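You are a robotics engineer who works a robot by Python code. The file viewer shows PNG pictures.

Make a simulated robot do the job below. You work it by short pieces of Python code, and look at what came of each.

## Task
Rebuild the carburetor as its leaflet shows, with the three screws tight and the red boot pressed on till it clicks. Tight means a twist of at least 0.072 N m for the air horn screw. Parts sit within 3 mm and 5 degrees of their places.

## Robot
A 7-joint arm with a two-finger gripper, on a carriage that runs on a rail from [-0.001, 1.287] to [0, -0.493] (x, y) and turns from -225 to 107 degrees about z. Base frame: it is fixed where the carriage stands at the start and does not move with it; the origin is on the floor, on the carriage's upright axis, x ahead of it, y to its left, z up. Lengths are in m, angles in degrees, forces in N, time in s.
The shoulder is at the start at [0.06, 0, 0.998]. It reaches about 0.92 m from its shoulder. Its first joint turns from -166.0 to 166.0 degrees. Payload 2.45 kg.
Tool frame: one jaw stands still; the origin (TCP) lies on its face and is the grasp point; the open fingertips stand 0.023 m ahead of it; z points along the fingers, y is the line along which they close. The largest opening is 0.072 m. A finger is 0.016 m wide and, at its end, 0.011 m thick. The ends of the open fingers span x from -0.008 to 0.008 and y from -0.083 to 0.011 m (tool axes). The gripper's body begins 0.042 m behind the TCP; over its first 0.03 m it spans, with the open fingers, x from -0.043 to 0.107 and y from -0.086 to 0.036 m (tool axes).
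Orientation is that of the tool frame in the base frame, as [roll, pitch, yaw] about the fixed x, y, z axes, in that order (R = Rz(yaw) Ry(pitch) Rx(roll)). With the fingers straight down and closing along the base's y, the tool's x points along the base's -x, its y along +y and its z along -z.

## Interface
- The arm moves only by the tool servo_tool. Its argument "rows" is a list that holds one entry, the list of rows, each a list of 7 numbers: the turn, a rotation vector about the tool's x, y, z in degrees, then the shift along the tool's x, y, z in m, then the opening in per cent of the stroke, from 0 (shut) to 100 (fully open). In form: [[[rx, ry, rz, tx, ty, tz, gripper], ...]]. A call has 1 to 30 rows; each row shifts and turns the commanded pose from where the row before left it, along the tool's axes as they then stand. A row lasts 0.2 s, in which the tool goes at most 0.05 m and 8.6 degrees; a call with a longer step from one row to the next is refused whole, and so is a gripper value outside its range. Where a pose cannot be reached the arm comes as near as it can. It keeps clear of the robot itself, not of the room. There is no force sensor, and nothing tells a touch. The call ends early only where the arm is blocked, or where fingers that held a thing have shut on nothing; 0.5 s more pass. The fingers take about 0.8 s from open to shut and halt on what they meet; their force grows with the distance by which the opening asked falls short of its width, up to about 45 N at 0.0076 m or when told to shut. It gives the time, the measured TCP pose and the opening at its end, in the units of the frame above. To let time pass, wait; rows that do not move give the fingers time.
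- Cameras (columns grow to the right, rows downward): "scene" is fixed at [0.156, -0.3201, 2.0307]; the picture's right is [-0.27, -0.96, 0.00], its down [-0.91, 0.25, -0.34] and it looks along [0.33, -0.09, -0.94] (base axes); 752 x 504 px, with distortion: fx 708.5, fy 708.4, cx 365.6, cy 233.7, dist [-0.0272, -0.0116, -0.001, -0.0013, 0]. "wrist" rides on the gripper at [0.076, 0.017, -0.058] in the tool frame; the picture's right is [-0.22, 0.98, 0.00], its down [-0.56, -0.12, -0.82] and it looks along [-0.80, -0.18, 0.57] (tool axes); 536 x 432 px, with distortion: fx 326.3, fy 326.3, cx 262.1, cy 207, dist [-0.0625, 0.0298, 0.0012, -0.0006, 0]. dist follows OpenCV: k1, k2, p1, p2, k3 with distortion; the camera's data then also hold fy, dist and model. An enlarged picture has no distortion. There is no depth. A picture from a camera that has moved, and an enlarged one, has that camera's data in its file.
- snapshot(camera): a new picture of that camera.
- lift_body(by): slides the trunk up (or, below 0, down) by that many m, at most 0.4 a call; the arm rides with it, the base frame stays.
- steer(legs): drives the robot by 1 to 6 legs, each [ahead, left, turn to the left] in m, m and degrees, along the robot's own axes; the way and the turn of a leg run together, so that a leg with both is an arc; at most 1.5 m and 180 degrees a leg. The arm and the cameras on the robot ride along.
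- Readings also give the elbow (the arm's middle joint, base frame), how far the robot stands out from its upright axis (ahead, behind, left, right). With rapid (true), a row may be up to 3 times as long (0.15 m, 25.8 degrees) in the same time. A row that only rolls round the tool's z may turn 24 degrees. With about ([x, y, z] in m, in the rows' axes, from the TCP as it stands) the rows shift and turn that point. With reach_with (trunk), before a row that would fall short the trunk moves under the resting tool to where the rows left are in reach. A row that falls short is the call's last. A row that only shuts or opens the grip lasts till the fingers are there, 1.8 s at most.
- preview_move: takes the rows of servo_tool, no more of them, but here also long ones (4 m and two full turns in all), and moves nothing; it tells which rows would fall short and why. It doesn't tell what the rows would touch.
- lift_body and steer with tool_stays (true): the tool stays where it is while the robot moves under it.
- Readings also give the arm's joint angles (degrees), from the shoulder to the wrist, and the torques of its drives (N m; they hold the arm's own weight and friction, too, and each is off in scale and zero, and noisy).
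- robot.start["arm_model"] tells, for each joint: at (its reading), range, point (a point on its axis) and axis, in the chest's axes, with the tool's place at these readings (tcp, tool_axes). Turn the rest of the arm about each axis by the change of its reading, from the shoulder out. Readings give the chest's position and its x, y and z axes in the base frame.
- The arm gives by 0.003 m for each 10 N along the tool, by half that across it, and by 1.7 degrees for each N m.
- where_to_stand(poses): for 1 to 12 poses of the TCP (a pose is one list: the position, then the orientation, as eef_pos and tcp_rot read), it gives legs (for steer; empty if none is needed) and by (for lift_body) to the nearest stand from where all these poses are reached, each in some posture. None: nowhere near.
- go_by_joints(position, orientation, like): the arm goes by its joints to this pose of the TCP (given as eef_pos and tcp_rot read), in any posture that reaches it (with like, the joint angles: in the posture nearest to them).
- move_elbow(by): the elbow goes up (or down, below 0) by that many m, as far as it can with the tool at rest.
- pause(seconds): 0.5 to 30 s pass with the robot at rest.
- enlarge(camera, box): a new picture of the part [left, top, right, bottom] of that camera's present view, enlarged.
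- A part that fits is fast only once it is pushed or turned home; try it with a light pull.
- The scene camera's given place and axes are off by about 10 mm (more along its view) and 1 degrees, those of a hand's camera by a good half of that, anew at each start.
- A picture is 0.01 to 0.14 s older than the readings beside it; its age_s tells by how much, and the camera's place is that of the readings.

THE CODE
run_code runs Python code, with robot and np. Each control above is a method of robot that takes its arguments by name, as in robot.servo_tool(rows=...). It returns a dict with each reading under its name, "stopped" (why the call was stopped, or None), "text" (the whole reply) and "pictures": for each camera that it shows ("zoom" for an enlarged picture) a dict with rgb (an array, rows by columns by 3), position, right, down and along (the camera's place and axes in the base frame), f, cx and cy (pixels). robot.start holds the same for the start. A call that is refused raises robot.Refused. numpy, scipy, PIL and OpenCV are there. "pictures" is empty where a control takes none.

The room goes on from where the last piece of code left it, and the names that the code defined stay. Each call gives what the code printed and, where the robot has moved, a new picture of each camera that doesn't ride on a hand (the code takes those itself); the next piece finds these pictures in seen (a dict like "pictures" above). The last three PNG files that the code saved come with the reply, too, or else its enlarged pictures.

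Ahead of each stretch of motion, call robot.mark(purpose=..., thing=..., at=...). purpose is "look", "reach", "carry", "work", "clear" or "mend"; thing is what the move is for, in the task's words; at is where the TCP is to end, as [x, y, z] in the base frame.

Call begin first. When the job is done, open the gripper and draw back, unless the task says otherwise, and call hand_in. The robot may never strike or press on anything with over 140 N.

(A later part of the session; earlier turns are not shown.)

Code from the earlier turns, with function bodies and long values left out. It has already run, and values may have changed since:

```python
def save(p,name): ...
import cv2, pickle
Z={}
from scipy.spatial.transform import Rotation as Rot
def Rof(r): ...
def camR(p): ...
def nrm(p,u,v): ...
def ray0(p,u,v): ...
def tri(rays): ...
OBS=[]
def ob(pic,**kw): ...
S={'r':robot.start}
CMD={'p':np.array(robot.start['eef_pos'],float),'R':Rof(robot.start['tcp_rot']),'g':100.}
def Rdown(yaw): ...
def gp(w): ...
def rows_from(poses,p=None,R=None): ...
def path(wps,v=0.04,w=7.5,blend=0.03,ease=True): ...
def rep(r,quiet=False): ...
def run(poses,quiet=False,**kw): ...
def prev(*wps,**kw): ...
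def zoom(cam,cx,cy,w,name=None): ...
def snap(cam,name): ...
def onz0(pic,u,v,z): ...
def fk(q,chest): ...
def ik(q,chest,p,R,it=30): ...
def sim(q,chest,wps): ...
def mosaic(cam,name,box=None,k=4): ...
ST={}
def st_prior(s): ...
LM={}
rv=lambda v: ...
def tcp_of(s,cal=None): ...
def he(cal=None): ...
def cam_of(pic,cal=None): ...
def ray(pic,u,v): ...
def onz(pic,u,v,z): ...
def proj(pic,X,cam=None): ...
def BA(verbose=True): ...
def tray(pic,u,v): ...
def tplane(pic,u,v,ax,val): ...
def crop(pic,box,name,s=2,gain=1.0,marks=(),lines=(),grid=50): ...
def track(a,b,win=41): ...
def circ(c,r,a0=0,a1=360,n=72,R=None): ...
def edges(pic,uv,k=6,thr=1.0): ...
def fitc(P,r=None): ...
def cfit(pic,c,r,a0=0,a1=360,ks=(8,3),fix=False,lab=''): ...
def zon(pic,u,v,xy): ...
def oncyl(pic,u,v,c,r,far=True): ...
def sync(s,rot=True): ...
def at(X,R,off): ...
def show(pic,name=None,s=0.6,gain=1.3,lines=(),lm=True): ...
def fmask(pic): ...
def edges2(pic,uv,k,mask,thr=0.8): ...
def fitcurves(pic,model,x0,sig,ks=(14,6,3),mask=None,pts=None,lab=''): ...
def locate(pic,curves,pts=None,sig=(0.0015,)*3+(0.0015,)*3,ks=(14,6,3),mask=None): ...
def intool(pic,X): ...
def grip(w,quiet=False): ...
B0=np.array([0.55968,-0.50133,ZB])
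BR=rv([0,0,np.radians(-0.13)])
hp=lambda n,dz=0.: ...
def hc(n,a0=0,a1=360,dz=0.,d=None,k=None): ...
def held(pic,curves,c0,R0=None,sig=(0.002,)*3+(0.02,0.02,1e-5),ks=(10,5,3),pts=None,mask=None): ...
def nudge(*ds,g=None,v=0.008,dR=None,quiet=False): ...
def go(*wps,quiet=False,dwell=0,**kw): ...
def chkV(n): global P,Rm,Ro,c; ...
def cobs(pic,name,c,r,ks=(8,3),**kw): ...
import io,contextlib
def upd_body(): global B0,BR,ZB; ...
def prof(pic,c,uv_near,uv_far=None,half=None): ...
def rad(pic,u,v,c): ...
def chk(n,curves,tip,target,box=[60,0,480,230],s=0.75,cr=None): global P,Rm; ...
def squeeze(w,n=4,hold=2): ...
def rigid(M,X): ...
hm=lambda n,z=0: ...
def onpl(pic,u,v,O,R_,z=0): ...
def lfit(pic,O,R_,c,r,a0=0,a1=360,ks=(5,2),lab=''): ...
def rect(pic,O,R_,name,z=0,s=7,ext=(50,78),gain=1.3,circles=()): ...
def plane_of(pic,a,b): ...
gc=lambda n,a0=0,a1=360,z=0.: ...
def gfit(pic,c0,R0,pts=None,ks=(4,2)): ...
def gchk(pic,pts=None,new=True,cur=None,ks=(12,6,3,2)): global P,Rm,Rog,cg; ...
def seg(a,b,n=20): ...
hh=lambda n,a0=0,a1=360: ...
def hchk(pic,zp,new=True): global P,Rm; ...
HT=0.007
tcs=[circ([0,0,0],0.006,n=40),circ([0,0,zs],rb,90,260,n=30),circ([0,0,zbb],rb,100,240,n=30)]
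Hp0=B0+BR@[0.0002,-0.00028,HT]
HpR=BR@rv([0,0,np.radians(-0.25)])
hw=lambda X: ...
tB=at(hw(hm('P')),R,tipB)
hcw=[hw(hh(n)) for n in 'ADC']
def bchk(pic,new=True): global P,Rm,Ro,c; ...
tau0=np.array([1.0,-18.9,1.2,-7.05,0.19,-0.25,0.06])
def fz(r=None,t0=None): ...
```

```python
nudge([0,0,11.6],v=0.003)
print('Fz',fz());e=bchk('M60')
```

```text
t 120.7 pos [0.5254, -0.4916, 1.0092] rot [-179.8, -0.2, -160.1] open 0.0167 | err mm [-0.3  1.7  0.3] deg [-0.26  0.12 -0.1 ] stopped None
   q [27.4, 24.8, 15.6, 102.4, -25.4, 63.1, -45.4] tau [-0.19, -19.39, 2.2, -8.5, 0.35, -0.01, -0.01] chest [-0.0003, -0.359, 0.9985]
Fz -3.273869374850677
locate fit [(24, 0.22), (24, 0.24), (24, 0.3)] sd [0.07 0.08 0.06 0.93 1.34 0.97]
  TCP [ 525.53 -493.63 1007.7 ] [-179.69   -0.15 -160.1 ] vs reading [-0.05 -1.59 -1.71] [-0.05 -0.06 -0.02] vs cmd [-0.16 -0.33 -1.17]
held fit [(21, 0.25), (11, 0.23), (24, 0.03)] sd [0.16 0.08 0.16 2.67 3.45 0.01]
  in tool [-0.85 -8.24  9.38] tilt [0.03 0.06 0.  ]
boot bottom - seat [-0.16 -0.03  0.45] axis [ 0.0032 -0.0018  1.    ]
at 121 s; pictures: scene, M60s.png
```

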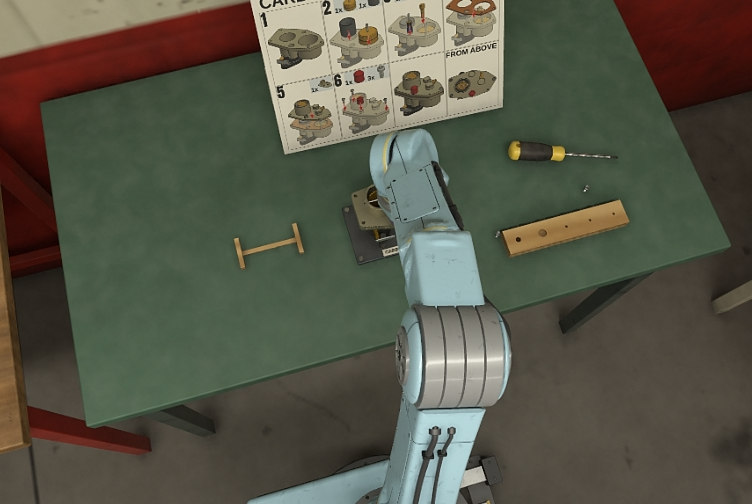

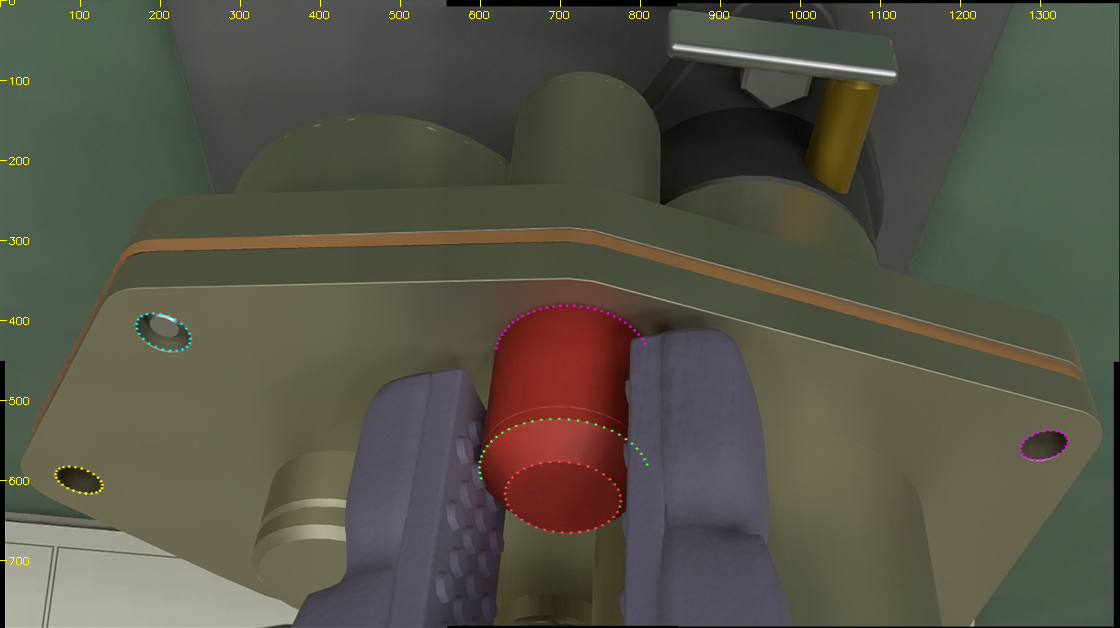

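```python
nudge([0,0,-1.9],v=0.002)
robot.mark(purpose='clear',thing='red boot',at=(CMD['p']+[0,0,0.045]).tolist())
squeeze(0.0225,n=3)
CMD['p']+=np.array([-0.2,-0.3,0.5])/1000
sh=CMD['R']@[0,0.0018,0]
go((CMD['p']+sh+[0,0,0.001],None,None),v=0.002)
go((CMD['p']+[0,0,0.042],None,None),v=0.02)
mosaic('wrist','M61',[60,0,400,230]);P,Rm=locate('M61',hcw,ks=(25,12,5,2))
show('M61',s=0.7,lm=False,lines=[proj('M61',hw(hm('P',20.3))+c_) for c_ in tcs])
s1=LM['screw1'].copy();R=Rdown(300);gS=at(s1,R,[0,-0.006,0.0177]);print(s1,gS)
wps=[([0.60,-0.56,1.058],Rdown(270),gp(0.018)),(gS+[0.008,-0.008,0.12],R,None),(gS+[0,0,0.014],R,None)]
r=prev(*wps,blend=0.03)
if 'every row' in r['text']:
    robot.mark(purpose='reach',thing='air horn screw',at=gS.tolist())
    go(*wps,blend=0.03,w=8.3,v=0.03,dwell=1)
    mosaic('wrist','M62');show('M62')
```

```text
t 121.1 pos [0.5254, -0.4915, 1.0091] rot [-179.8, -0.1, -160.1] open 0.0167 | err mm [-0.3  1.8  2.1] deg [-0.22  0.03 -0.1 ] stopped None
   q [27.4, 24.8, 15.6, 102.4, -25.4, 63.1, -45.4] tau [0.85, -19.25, 1.61, -7.42, 0.4, -0.32, 0.05] chest [-0.0004, -0.3589, 0.9986]
t 122.3 pos [0.5258, -0.4926, 1.0072] rot [-179.8, 0.1, -160.1] open 0.0227 | err mm [0.1 0.7 0.2] deg [-0.15 -0.16 -0.1 ] stopped None
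   q [27.5, 24.7, 15.6, 102.5, -25.2, 62.9, -45.4] tau [1.07, -19.06, 0.94, -7.5, 0.11, -0.28, -0.03] chest [-0.0004, -0.3588, 0.9986]
t 123.2 pos [0.5254, -0.491, 1.0101] rot [-179.8, 0.1, -160.1] open 0.0227 | err mm [0.5 0.9 1.6] deg [-0.15 -0.16 -0.1 ] stopped None
   q [27.4, 24.6, 15.7, 102.7, -25.2, 62.8, -45.3] tau [0.36, -19.15, 1.16, -7.2, 0.11, -0.11, 0.05] chest [-0.0004, -0.3588, 0.9986]
t 124.5 pos [0.5249, -0.4912, 1.0533] rot [-179.8, 0.0, -160.1] open 0.0227 | err mm [0.  0.7 2.8] deg [-0.19 -0.07 -0.1 ] stopped None
   q [27.7, 21.8, 15.9, 98.8, -26.4, 70.7, -49.1] tau [1.22, -19.0, 0.78, -7.71, 0.16, -0.19, 0.05] chest [-0.0004, -0.3589, 0.9986]
locate fit [(24, 0.21), (24, 0.13), (24, 0.23)] sd [0.12 0.12 0.09 1.12 1.39 0.88]
  TCP [ 524.49 -492.2  1050.72] [-179.85    0.04 -160.14] vs reading [-0.39 -0.42 -1.39] [ 0.05  0.01 -0.07] vs cmd [-0.38 -0.29  0.25]
[ 0.6246 -0.5852  0.8758] [ 0.6194 -0.5882  0.8935]
18 rows: every row is in reach
t 128.6 pos [0.6187, -0.5874, 0.9075] rot [179.8, 0.0, -59.8] open 0.0197 | err mm [-0.7  0.8 -0. ] deg [-0.1   0.17  0.2 ] stopped None
   q [39.6, 50.0, 31.1, 80.1, -46.5, 67.7, -141.4] tau [0.98, -25.46, 4.22, -6.59, 0.32, -0.28, 0.04] chest [-0.0003, -0.358, 0.9991]
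at 129 s; pictures: scene, M61s.png, M62s.png
```

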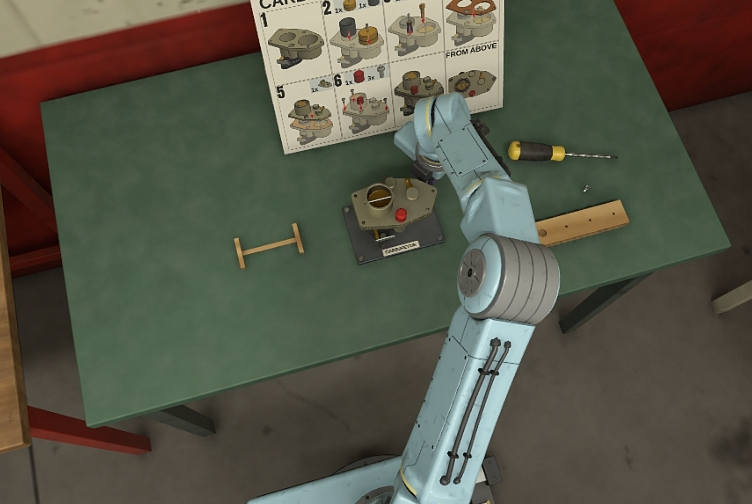

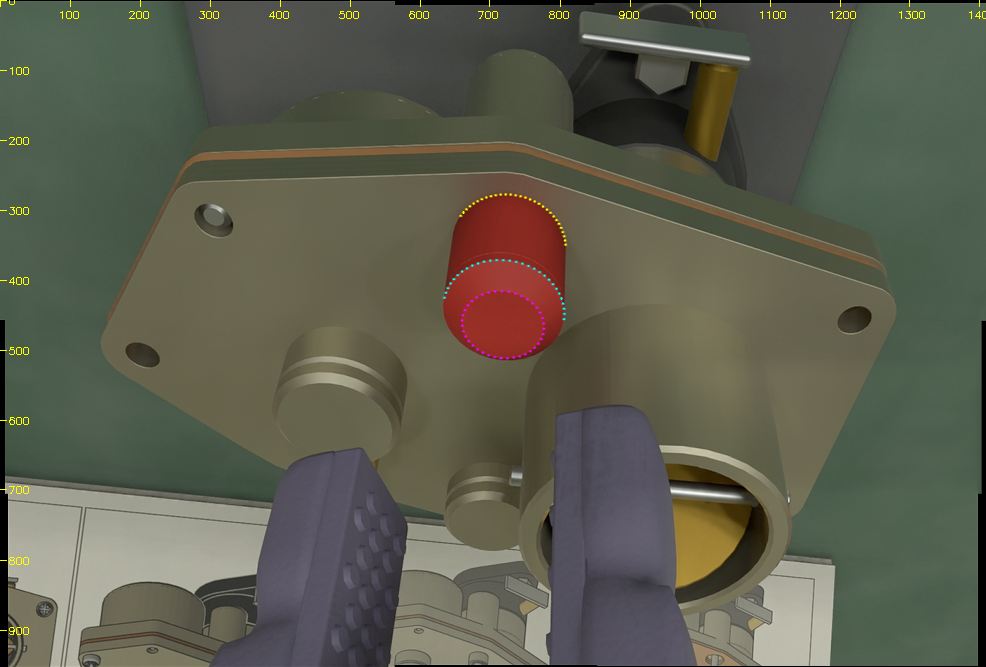

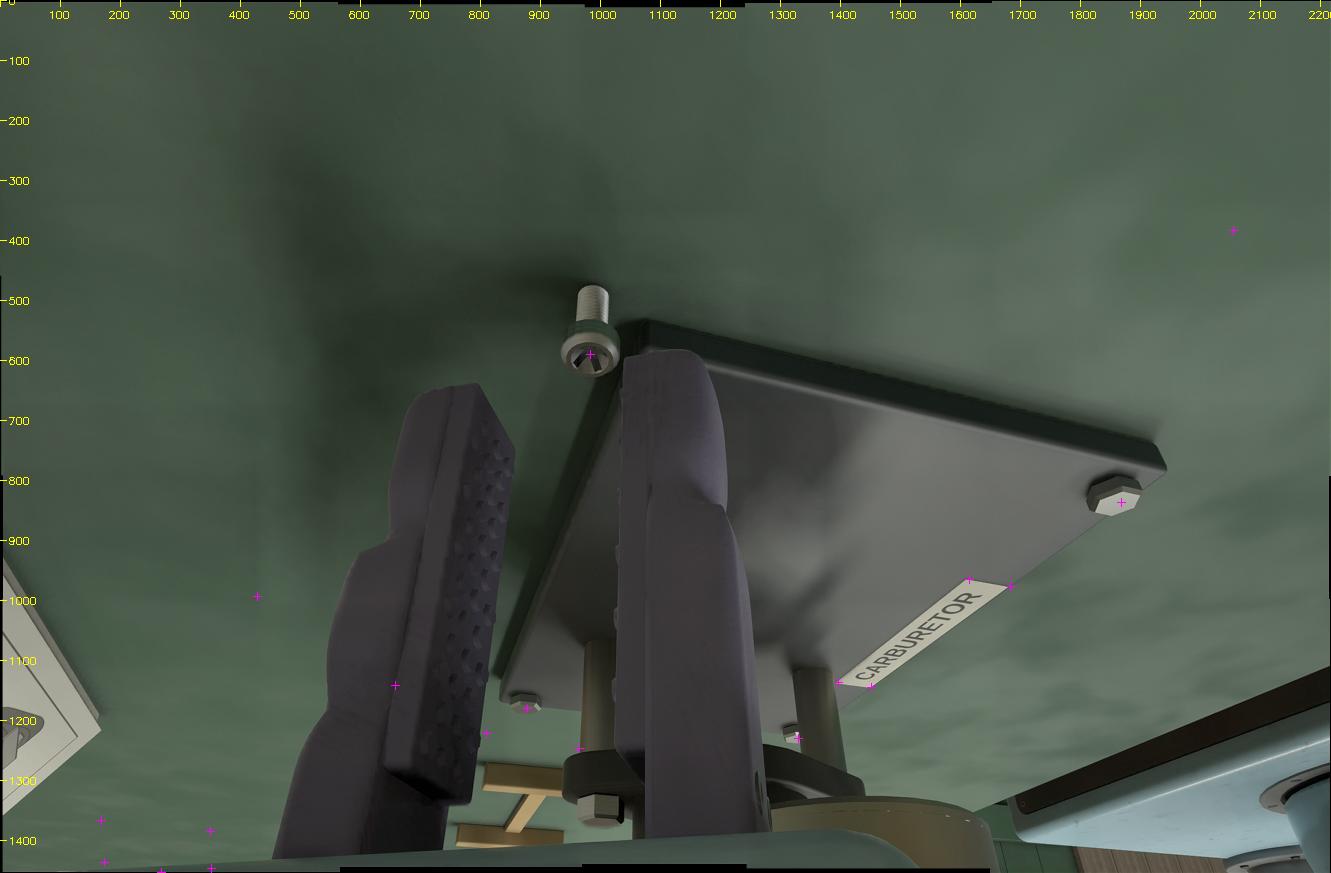

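```python
def wz(name,st,cx=250,cy=150,w=70):
    p=zoom('wrist',cx,cy,w,name);ST[name]=st;p['r']=S['r'];p['cmd']=(CMD['p'].copy(),CMD['R'].copy());return p
wz('z9','M62',240,135,60)
crop('z9',[100,50,440,400],'a',3,1.4,grid=20)
crop('M62',[1350,760,1960,1200],'b',2,1.2);
zoom('scene',410,195,125,'z10');
```

```text
at 129 s; pictures: a.png, b.png, z10.png
```

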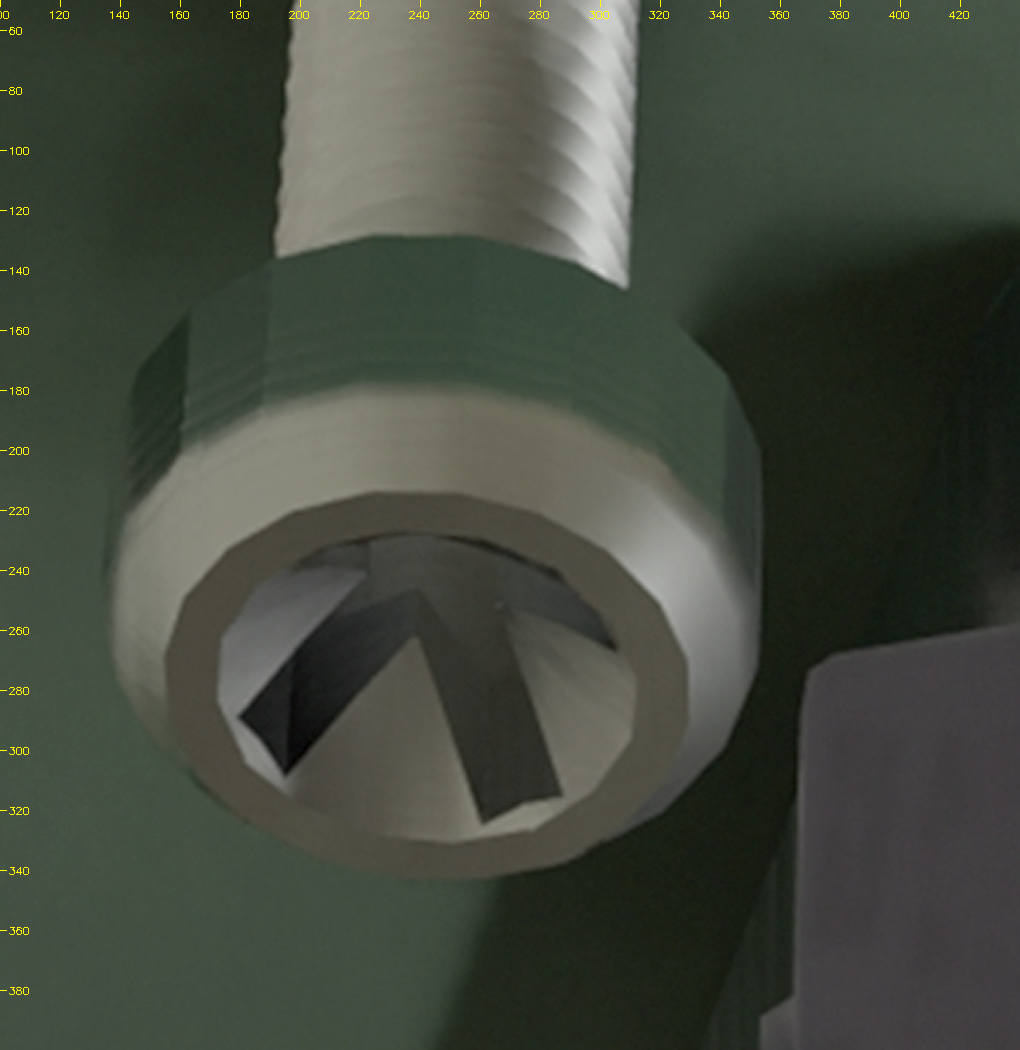

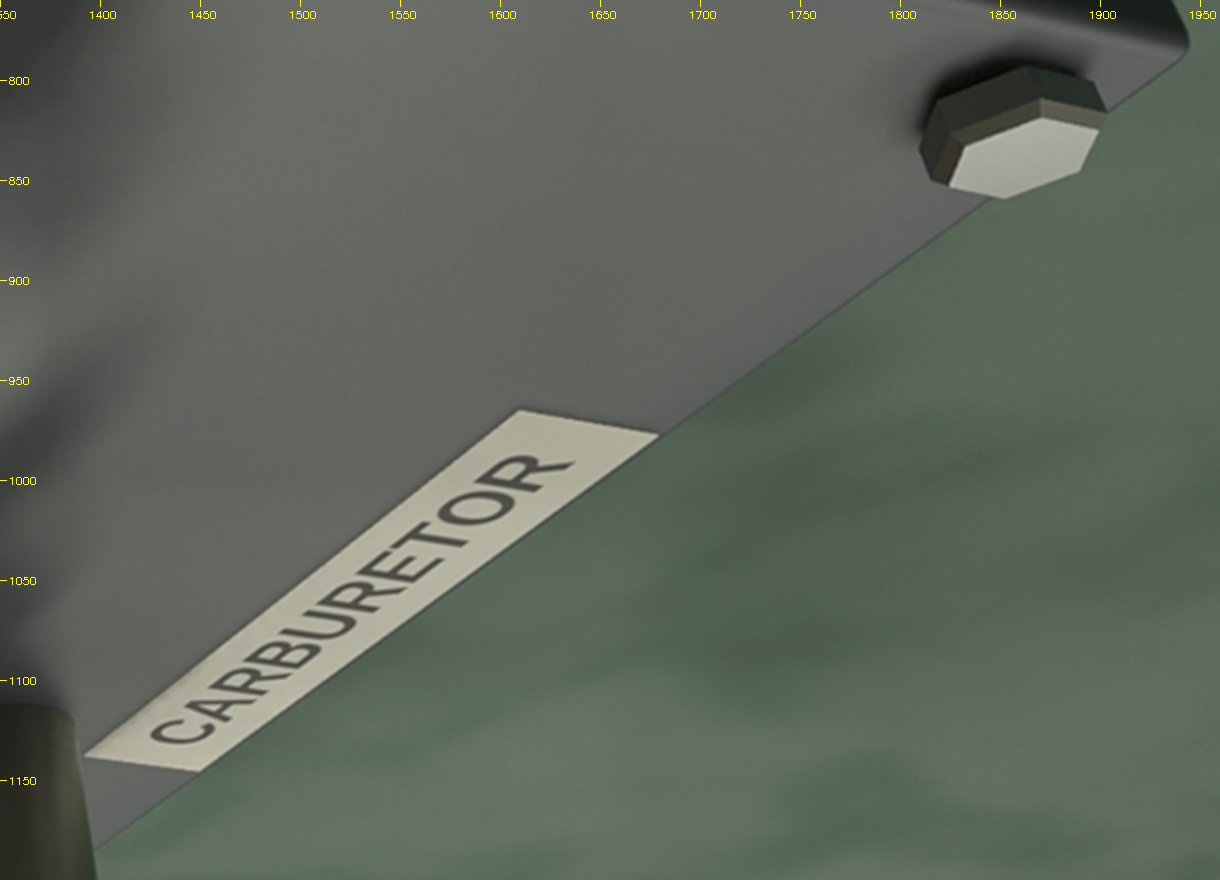

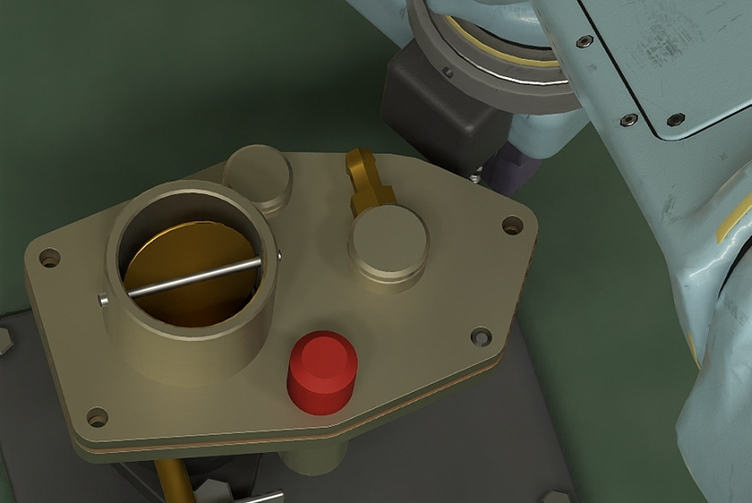

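```python
def hornpose(pic,ns='ABCD'):
    global Hp0,HpR
    X=[B0+[0,0,HT]+BR@lfit(pic,B0+[0,0,HT],BR,hm(n),0.00283,ks=(5,2),lab='horn '+n)[0] for n in ns]
    Hp0,HpR,e=rigid([hm(n) for n in ns],X);print((Hp0-B0)*1000,Rot.from_matrix(HpR@BR.T).as_rotvec(degrees=True),e)
hornpose('z10')
ob('z9',screw1=(242.3,278));ob('M62',lab1=(1680,977.5),lab2=(1609.5,965),lab3=(1392,1137.5),lab4=(1450,1146),boltNR=(1862,839))
OBS[:]=[o for o in OBS if not(o[1]=='screw1' and o[0] in('s1','w3'))]
cobs('s1','screw1',s1,0.0029,ks=(3,2));cobs('s2','screw3',LM['screw3'],0.0029,ks=(3,2));cobs('s9','screw2',LM['screw2'],0.0029,ks=(2,1.5))
BA(False);upd_body();hornpose('z10');s1=LM['screw1'].copy();print(s1,LM['screw2'],LM['screw3'],intool('M62',s1))
cfit('z9',s1,0.0036,ks=(6,3));cfit('z9',s1,0.0029,ks=(6,3))
rh=(rad('z9',135,240,s1)+rad('z9',354,230,s1))/2000;rs=(rad('z9',192,130,s1)+rad('z9',310,135,s1))/2000
z1_=oncyl('z9',240,179,s1,rh,False)[2]-s1[2];z2_=oncyl('z9',241,128,s1,rh,False)[2]-s1[2];z3_=oncyl('M62',989,476,s1,rs,False)[2]-s1[2]
print(rh,rs,z1_,z2_,z3_)
```

```text
horn A z10 [-23.2   59.99   0.  ] D 5.68 n 72 res 0.001
horn B z10 [24.81 59.89  0.  ] D 5.65 n 72 res 0.019
horn C z10 [  0.42 -64.09   0.  ] D 5.65 n 72 res 0.010
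horn D z10 [-28.55 -46.     0.  ] D 5.69 n 72 res 0.010
[ 0.6117 -0.0729  7.    ] [ 0.      0.     -0.1765] 5.281772094399396e-05
screw1 s1 [ 624.37 -585.04  875.82] D 5.71 n 67 res 0.013
screw3 s2 [ 531.99 -859.01  875.79] D 5.72 n 68 res 0.041
screw2 s9 [ 491.84 -673.95  875.8 ] D 6.56 n 42 res 0.046
rms px 0.38 he [ 4.55  3.95  0.4  -0.16  0.03  0.13] +- [0.26 0.19 0.2  0.06 0.06 0.06]
scene [-6.38 -3.03  5.65 -0.66 -0.13 -0.19] +- [1.78 1.62 1.14 0.08 0.09 0.06]
  outlier ('w3', 'dowel', 108.5, 364) [0.1 2.2]
  outlier ('M1', 'dowel', 630, 954) [0.1 2.3]
[ 0.5601 -0.5009  0.9709] -0.0625291604324855 scale 0.9997967223493659
horn A z10 [-23.17  59.96   0.  ] D 5.68 n 72 res 0.002
horn B z10 [24.81 59.88  0.  ] D 5.65 n 72 res 0.021
horn C z10 [  0.42 -64.09   0.  ] D 5.65 n 72 res 0.010
horn D z10 [-28.55 -46.01   0.  ] D 5.69 n 72 res 0.007
[ 0.6198 -0.0876  7.    ] [ 0.      0.     -0.1811] 6.0044415606854395e-05
[ 0.6242 -0.5848  0.8761] [ 0.4919 -0.6735  0.8761] [ 0.5319 -0.8586  0.8761] [ 0.0001 -0.0064  0.0313]
 z9 [ 624.19 -584.71  876.12] D 7.28 n 71 res 0.014
 z9 [ 624.2  -584.71  876.12] D 5.78 n 70 res 0.017
0.004562154896407032 0.002547490559458694 -0.0008799301062426546 -0.0039404369320580335 -0.014204266787803288
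at 129 s; pictures: none, as the robot has not moved
```

```python
scs=[circ([0,0,0],0.00364,n=36),circ([0,0,0],0.00289,n=36),circ([0,0,z2_],rh,95,250,n=30),circ([0,0,z3_],rs,100,245,n=24)]
def edge_mask(pic):
    p=Z[pic];m=np.zeros(p['rgb'].shape[:2],np.uint8);w=p['r']['opening']
    for X in ([[x,y,z] for x,z in((0.0082,0.0232),(0.0095,0.0),(-0.008,0.0232),(-0.009,0)) for y in(0.0004,0.012)],[[x,y,z] for x,z in((0.0082,0.0232),(0.0095,0.0)) for y in(-w-0.0006,-w-0.012)]):
        cv2.fillConvexPoly(m,cv2.convexHull(np.int32(proj(pic,np.array(X),he()))),1)
    return cv2.dilate(m,np.ones((7,7),np.uint8))
sync('M62',rot=False)
nudge(R@[0,-0.9,5],R@[0,0,8.2],v=0.004,g=gp(0.015))
mosaic('wrist','M63',[190,100,480,330]);wz('z11','M63',245,152,70)
show('z11',s=1.6,lm=False,lines=[proj('z11',np.array([0,-0.0055,0.0181])+c_@Rdown(180),he()) for c_ in scs])
```

```text
sync M62 true-cmd mm [-0.71  0.21 -0.11] deg [-0.02  0.13  0.08]
t 130.1 pos [0.6197, -0.5866, 0.896] rot [179.8, 0.0, -59.8] open 0.0145 | err mm [0.2 0.9 1.8] deg [-0.1   0.17  0.2 ] stopped None
   q [39.3, 51.1, 30.7, 80.4, -46.6, 66.1, -140.4] tau [1.31, -26.0, 4.11, -6.66, 0.28, -0.29, 0.07] chest [-0.0004, -0.358, 0.9991]
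at 130 s; pictures: scene, z11.png, z11s.png
```

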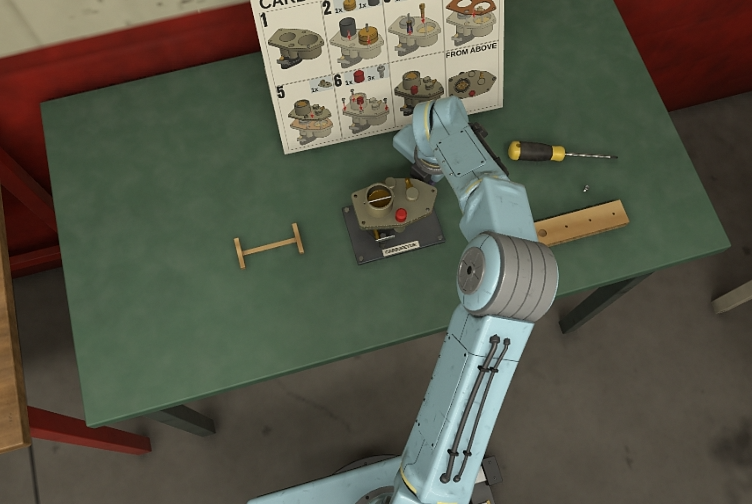

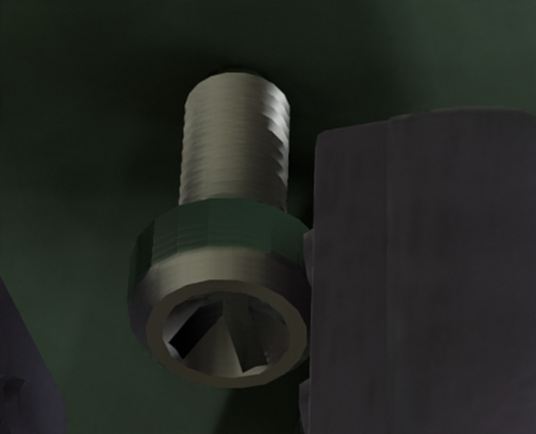

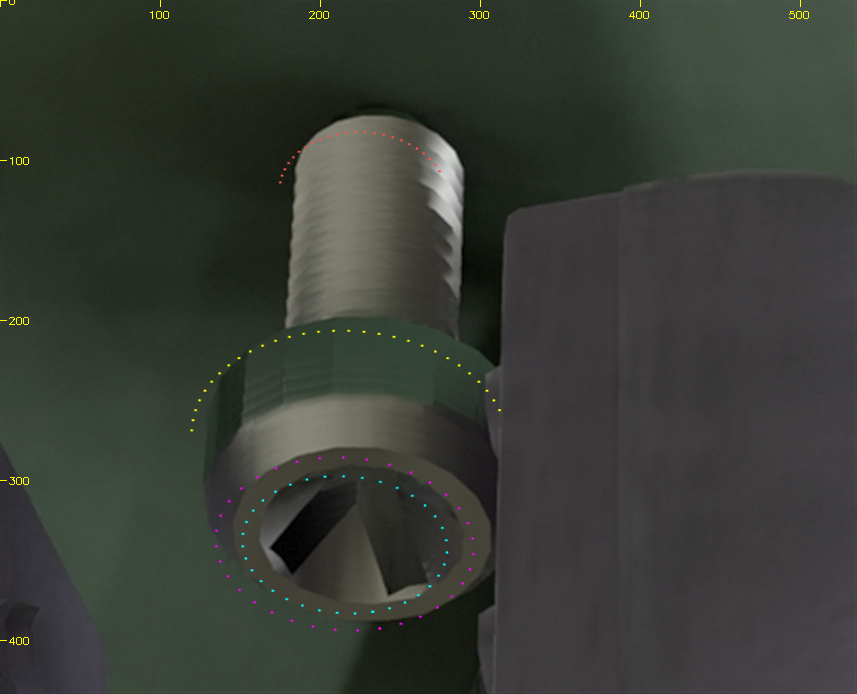

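```python
c,Ro,L=held('z11',scs,[0,-0.005,0.0185],sig=(0.001,0.001,0.0006,0.003,0.003,1e-5),ks=(5,3),pts=[([0,0,0],(226,333))],mask=edge_mask('z11'))
squeeze(0.004,n=6)
mosaic('wrist','M64',[190,100,330,210]);wz('z12','M64',245,152,70)
c,Ro,L=held('z12',scs,[c[0],-0.0038,c[2]],sig=(0.001,0.001,0.0003,0.04,0.02,1e-5),ks=(8,5,3),mask=edge_mask('z12'))
show('z12',s=1.6,lm=False,lines=L)
```

```text
held fit [(27, 0.65), (29, 0.53), (23, 0.41), (24, 0.21)] sd [0.15 0.06 0.15 2.05 2.12 0.01]
  in tool [ 1.   -4.65 17.46] tilt [0.01 0.22 0.  ]
t 131.4 pos [0.6196, -0.5867, 0.8959] rot [179.8, 0.0, -59.8] open 0.0082 | err mm [0.1 0.8 1.7] deg [-0.1   0.17  0.2 ] stopped None
   q [39.3, 51.1, 30.7, 80.4, -46.6, 66.1, -140.4] tau [0.92, -26.3, 4.26, -6.23, 0.34, -0.26, 0.07] chest [-0.0003, -0.358, 0.9991]
held fit [(23, 0.28), (22, 0.28), (20, 0.62), (24, 0.22)] sd [0.17 0.07 0.17 2.98 2.95 0.01]
  in tool [ 0.78 -3.44 17.24] tilt [0.32 0.52 0.  ]
at 131 s; pictures: scene, z12.png, z12s.png
```

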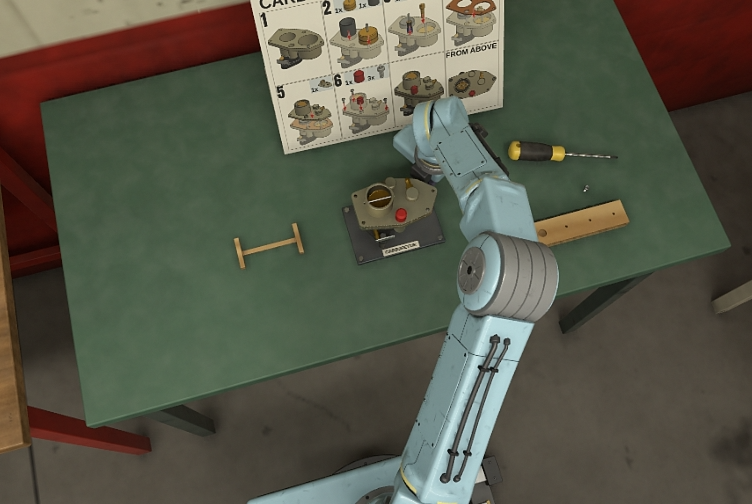

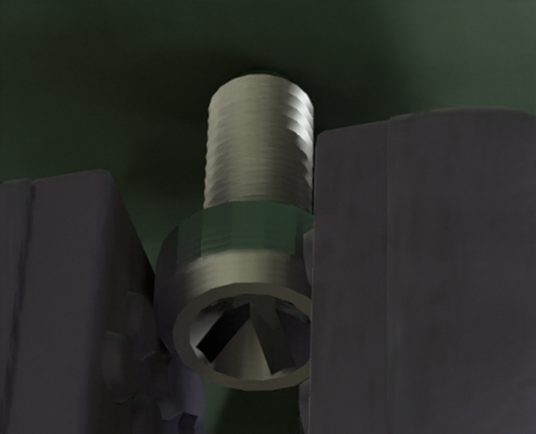

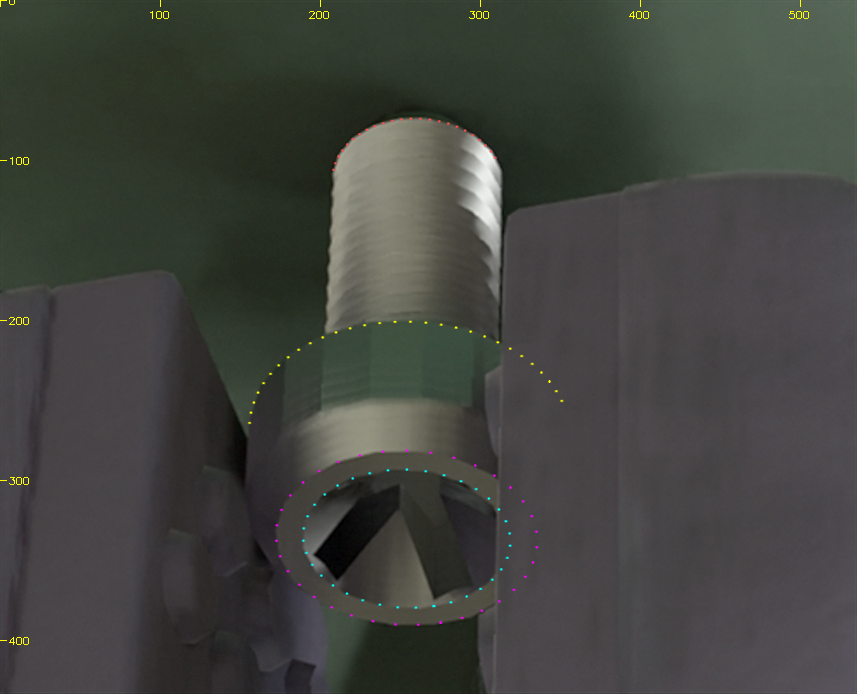

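```python
tipS=c+Ro@[0,0,-0.015]
def aim(n): 
    a=hw(hm(n))*0.5+hp(n,HT)*0.5;return a
tS=at(aim('C')-[0,0,0.007],R,tipS)
robot.mark(purpose='carry',thing='air horn screw',at=tS.tolist())
go((CMD['p']+[0.004,-0.004,0.05],None,None),([0.62,-0.592,1.035],None,None),([tS[0],tS[1],1.04],R,None),(tS+[0,0,0.012],R,None),blend=0.02,v=0.03,dwell=1)
mosaic('wrist','M65',[60,0,480,260]);wz('z13','M65',245,140,80)
hcw=[hw(hh(n)) for n in 'CDA']+[hw(hm('P',20.3))+tcs[0]]
P,Rm=locate('M65',hcw,ks=(25,12,5,2))
show('M65',s=0.7,lm=False,lines=[proj('M65',c_) for c_ in hcw])
```

```text
t 133.8 pos [0.5577, -0.5671, 1.0149] rot [179.8, 0.0, -59.8] open 0.0082 | err mm [ 1.  -1.2 -0.2] deg [-0.1   0.17  0.2 ] stopped None
   q [45.3, 34.7, 35.2, 89.6, -42.3, 73.9, -145.7] tau [0.74, -22.04, 3.34, -7.74, 0.28, -0.11, -0.03] chest [-0.0002, -0.358, 0.9986]
locate fit [(15, 0.24), (4, 0.3), 0, 0] sd [0.15 0.54 0.63 1.49 1.47 1.41]
  TCP [ 558.06 -567.16 1014.21] [179.85   0.01 -59.96] vs reading [-0.2  -0.53 -0.53] [-0.  0.  0.] vs cmd [ 1.37 -1.28 -0.9 ]
at 134 s; pictures: scene, z13.png, M65s.png
```

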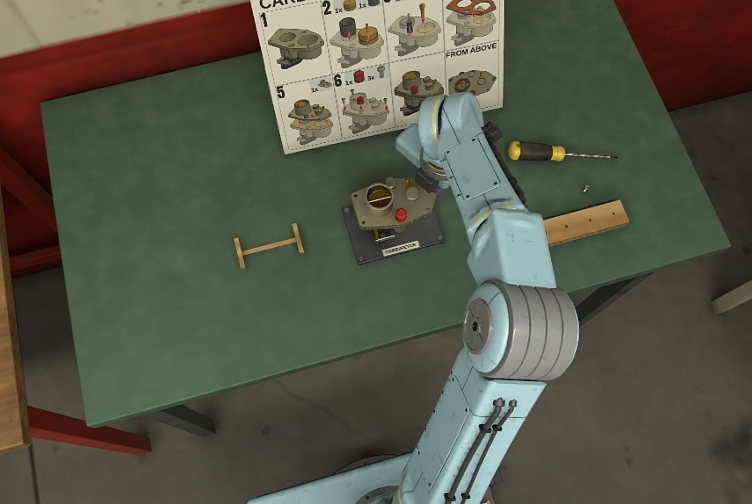

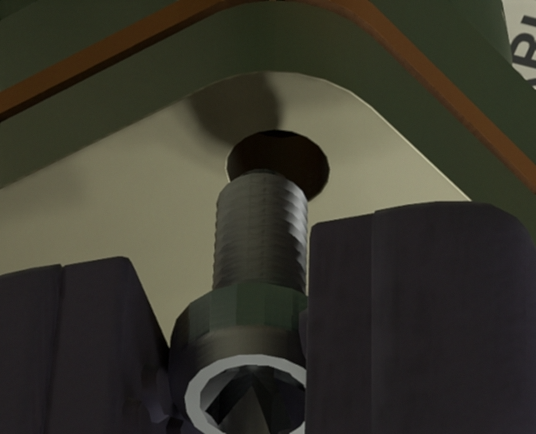

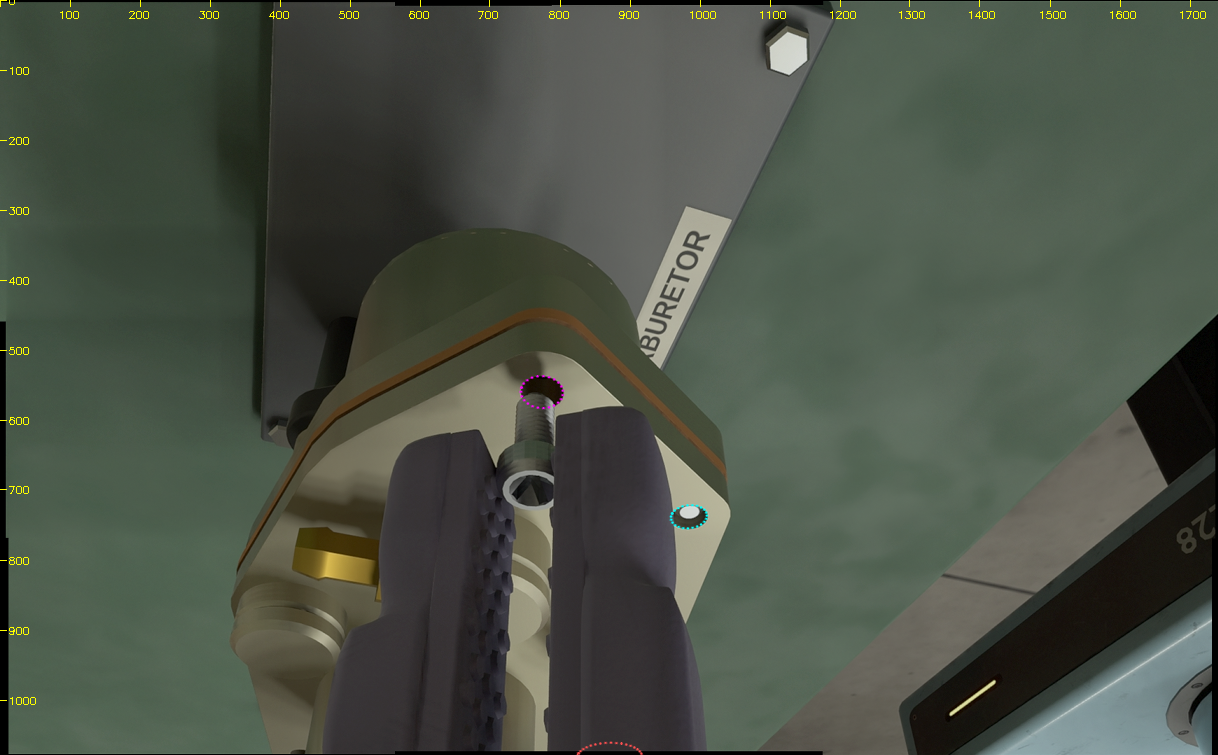

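```python
def fmask(pic):
    p=Z[pic];w=p['r']['opening'];m=np.zeros(p['rgb'].shape[:2],np.uint8);cam=he()
    for y0,sg in((0,1),(-w,-1)):
        for (z0,z1,xx0,xx1,t0,t1) in((0.0233,0.0,0.0082,0.0098,0.0095,0.012),(0.0,-0.045,0.0098,0.011,0.012,0.016)):
            X=[[sx*xx,y0+sg*t_,z] for sx in(-1,1) for z,xx,tt in((z0,xx0,t0),(z1,xx1,t1)) for t_ in(0.0004,tt+(0.002 if sx*sg>0 or sg<0 else 0))]
            cv2.fillConvexPoly(m,cv2.convexHull(np.int32(proj(pic,np.array(X),cam))),1)
    m[max(0,int(p['cy']+p['f']*0.40)):]=1
    return cv2.dilate(m,np.ones((7,7),np.uint8))
RAD=dict(A=7,B=7,J=11,F=31.4,C=7,D=6.5,P=12)
def side(a,b,t0=0.05,t1=0.95,n=24,z=0.):
    p,q=hm(a),hm(b);d=q-p;L=np.linalg.norm(d);d/=L;nn=np.array([-d[1],d[0],0]);nn*=np.sign(nn@(p+q))
    s=(RAD[a]-RAD[b])/1000/L;m=nn*np.sqrt(1-s*s)+d*s
    u,v=p+m*RAD[a]/1000,q+m*RAD[b]/1000
    return seg(u+(v-u)*t0,u+(v-u)*t1,n)+m*SOFF.get(a+b,0)+[0,0,z],m
SOFF={}
for ab in('AB','BJ','JF','FC','CD','DP','PA'):
    out=[]
    for pic,O,R_ in(('s6',B0,BR),('MS',B0,BR),('z10',Hp0,HpR)):
        X,m=side(*ab);E=edges(pic,proj(pic,O+X@R_.T),2)
        out.append(np.median([(onpl(pic,*q,O,R_)-X[0])@m for q in E])*1000)
    print(ab,np.round(out,2))
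    SOFF[ab]=np.median(out)/1000
hcw=[hw(hh('C',230,390)),hw(hh('D'))]+[hw(side(*ab)[0]) for ab in('FC','CD','JF')]+[hw(circ(hm('C'),0.007,240,315,n=16))]
P,Rm=locate('M65',hcw,dict(lab2=(980,295),lab1=(1046,314),boltNR=(1126,78)),ks=(5,2))
def sfit(z):
    global c,Ro,tipS
    c,Ro,L=held(z,scs,c,Ro,sig=(0.0005,0.0005,0.0002,0.01,0.01,1e-5),ks=(5,3),mask=edge_mask(z));tipS=c+Ro@[0,0,-0.015]
sfit('z13')
print('tip - horn hole',np.round((P+Rm@tipS-hw(hm('C')))*1000,2),'tip - body hole',np.round((P+Rm@tipS-hp('C'))*1000,2),'axis',Rm@Ro@[0,0,1])
show('M65',s=0.7,lm=False,lines=[proj('M65',c_) for c_ in hcw])
```

```text
AB [-0.14 -0.07 -0.07]
BJ [0.   0.07 0.07]
JF [-0.23 -0.15 -0.11]
FC [9.02 5.42 8.77]
CD [-0. -0.  0.]
DP [0.07 0.07 0.07]
PA [0.07 0.07 0.04]
locate fit [(8, 0.73), (8, 0.79), (9, 0.68), (1, 0.98), (21, 0.61), 0] sd [0.08 0.22 0.26 1.15 0.99 1.05]
  TCP [ 558.46 -567.27 1015.55] [179.78   0.08 -59.98] vs reading [ 0.19 -0.64  0.82] [ 0.02  0.09 -0.02] vs cmd [ 1.77 -1.39  0.44]
held fit [(14, 0.25), (14, 0.24), (19, 0.74), (23, 0.23)] sd [0.17 0.06 0.17 3.25 3.07 0.01]
  in tool [ 0.82 -3.44 17.22] tilt [-0.05 -0.07  0.  ]
tip - horn hole [ 1.43 -1.39  5.44] tip - body hole [ 1.85 -1.48 12.44] axis [-0.0039  0.0051  1.    ]
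at 134 s; pictures: M65s.png
```

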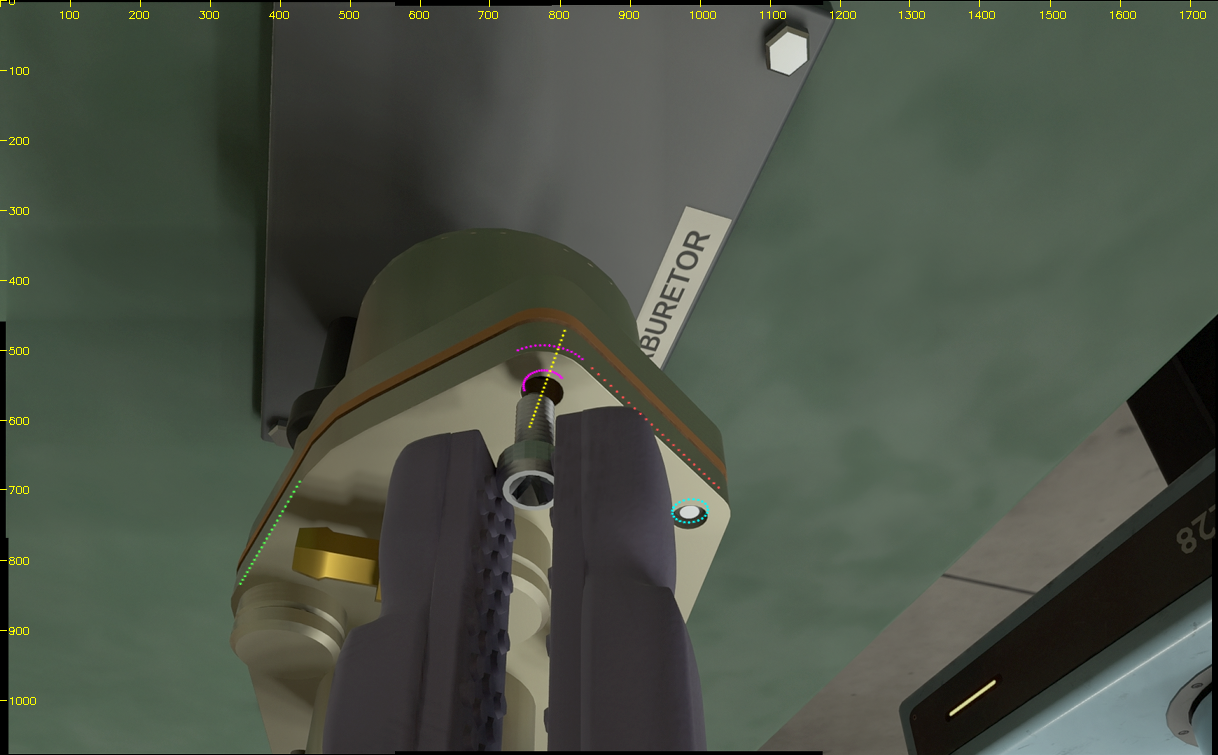

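```python
def side(a,b,t0=0.05,t1=0.95,n=24,z=0.):
    p,q=hm(a),hm(b);d=q-p;L=np.linalg.norm(d);d/=L;nn=np.array([-d[1],d[0],0])
    s=(RAD[a]-RAD[b])/1000/L;m=nn*np.sqrt(1-s*s)+d*s
    u,v=p+m*RAD[a]/1000,q+m*RAD[b]/1000
    return seg(u+(v-u)*t0,u+(v-u)*t1,n)+m*SOFF.get(a+b,0)+[0,0,z],m
SOFF['FC']=0;X,m=side('F','C');E=edges('z10',proj('z10',hw(X)),2);SOFF['FC']=np.median([(onpl('z10',*q,Hp0,HpR)-X[0])@m for q in E]);print(SOFF['FC'])
hcw=[hw(hh('C',230,390)),hw(hh('D'))]+[hw(side(*ab)[0]) for ab in('FC','CD')]+[hw(circ(hm('C'),0.007,240,315,n=16))]
P,Rm=locate('M65',hcw,{'lab2':(980,295),'lab1':(1046,314),'boltNR':(1126,78),tuple(hw(hm('C'))):(774,560),tuple(hw(hm('D'))):(984,738)},ks=(4,2))
def srep(n):
    print('tip - horn hole',np.round((P+Rm@tipS-hw(hm(n)))*1000,2),'tip - body hole',np.round((P+Rm@tipS-hp(n))*1000,2),'axis',Rm@Ro@[0,0,1])
    return (P+Rm@tipS-aim(n))*1000
e=srep('C')
show('M65',s=0.7,lm=False,lines=[proj('M65',c_) for c_ in hcw])
```

```text
-0.00014877032454864105
locate fit [(24, 0.35), (20, 0.28), (15, 0.78), (17, 0.25), (16, 0.28)] sd [0.06 0.16 0.18 0.97 0.93 1.2 ]
  TCP [ 558.02 -566.75 1013.57] [179.79   0.18 -59.97] vs reading [-0.25 -0.12 -1.17] [ 0.11  0.14 -0.01] vs cmd [ 1.33 -0.87 -1.54]
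tip - horn hole [ 0.97 -0.82  3.46] tip - body hole [ 1.38 -0.91 10.46] axis [-0.0031  0.0035  1.    ]
at 134 s; pictures: M65s.png
```

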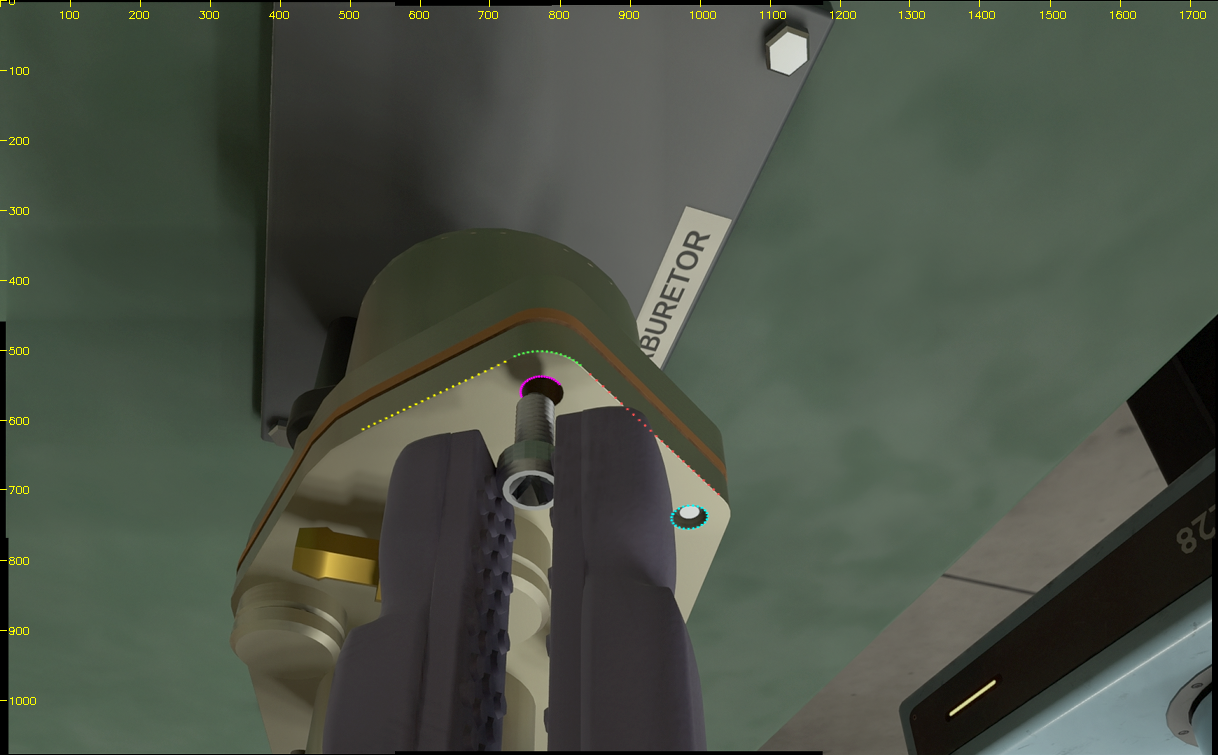

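```python
for HT in(0.007,0.0075,0.008,0.0085):
    with contextlib.redirect_stdout(io.StringIO()):
        hornpose('z10');locate('M61',[hw(hh(n)) for n in 'ADC'],ks=(25,12,5,2))
    print(HT,'dowel top px',proj('M61',hp('D',0.007)),'flange top',onpl('M61',500,207,B0+BR@side('D','P')[0][0],BR@np.stack([[0,0,1],np.cross(side('D','P')[1],[0,0,1]),side('D','P')[1]],1))[0],(Hp0-B0)*1000)
crop('M61',[260,150,560,360],'a',4,1.5,grid=10);
```

```text
0.007 dowel top px [304.1069 310.6728] flange top -0.0006410693445826898 [ 0.6198 -0.0876  7.    ]
0.0075 dowel top px [304.7386 309.5084] flange top -0.0004635641095252774 [ 0.4304 -0.0039  7.5   ]
0.008 dowel top px [305.3608 308.3826] flange top -0.00029408676970518743 [0.2388 0.0801 8.    ]
0.0085 dowel top px [305.9994 307.2141] flange top -0.00011660108513580902 [0.049  0.1624 8.5   ]
at 134 s; pictures: a.png
```

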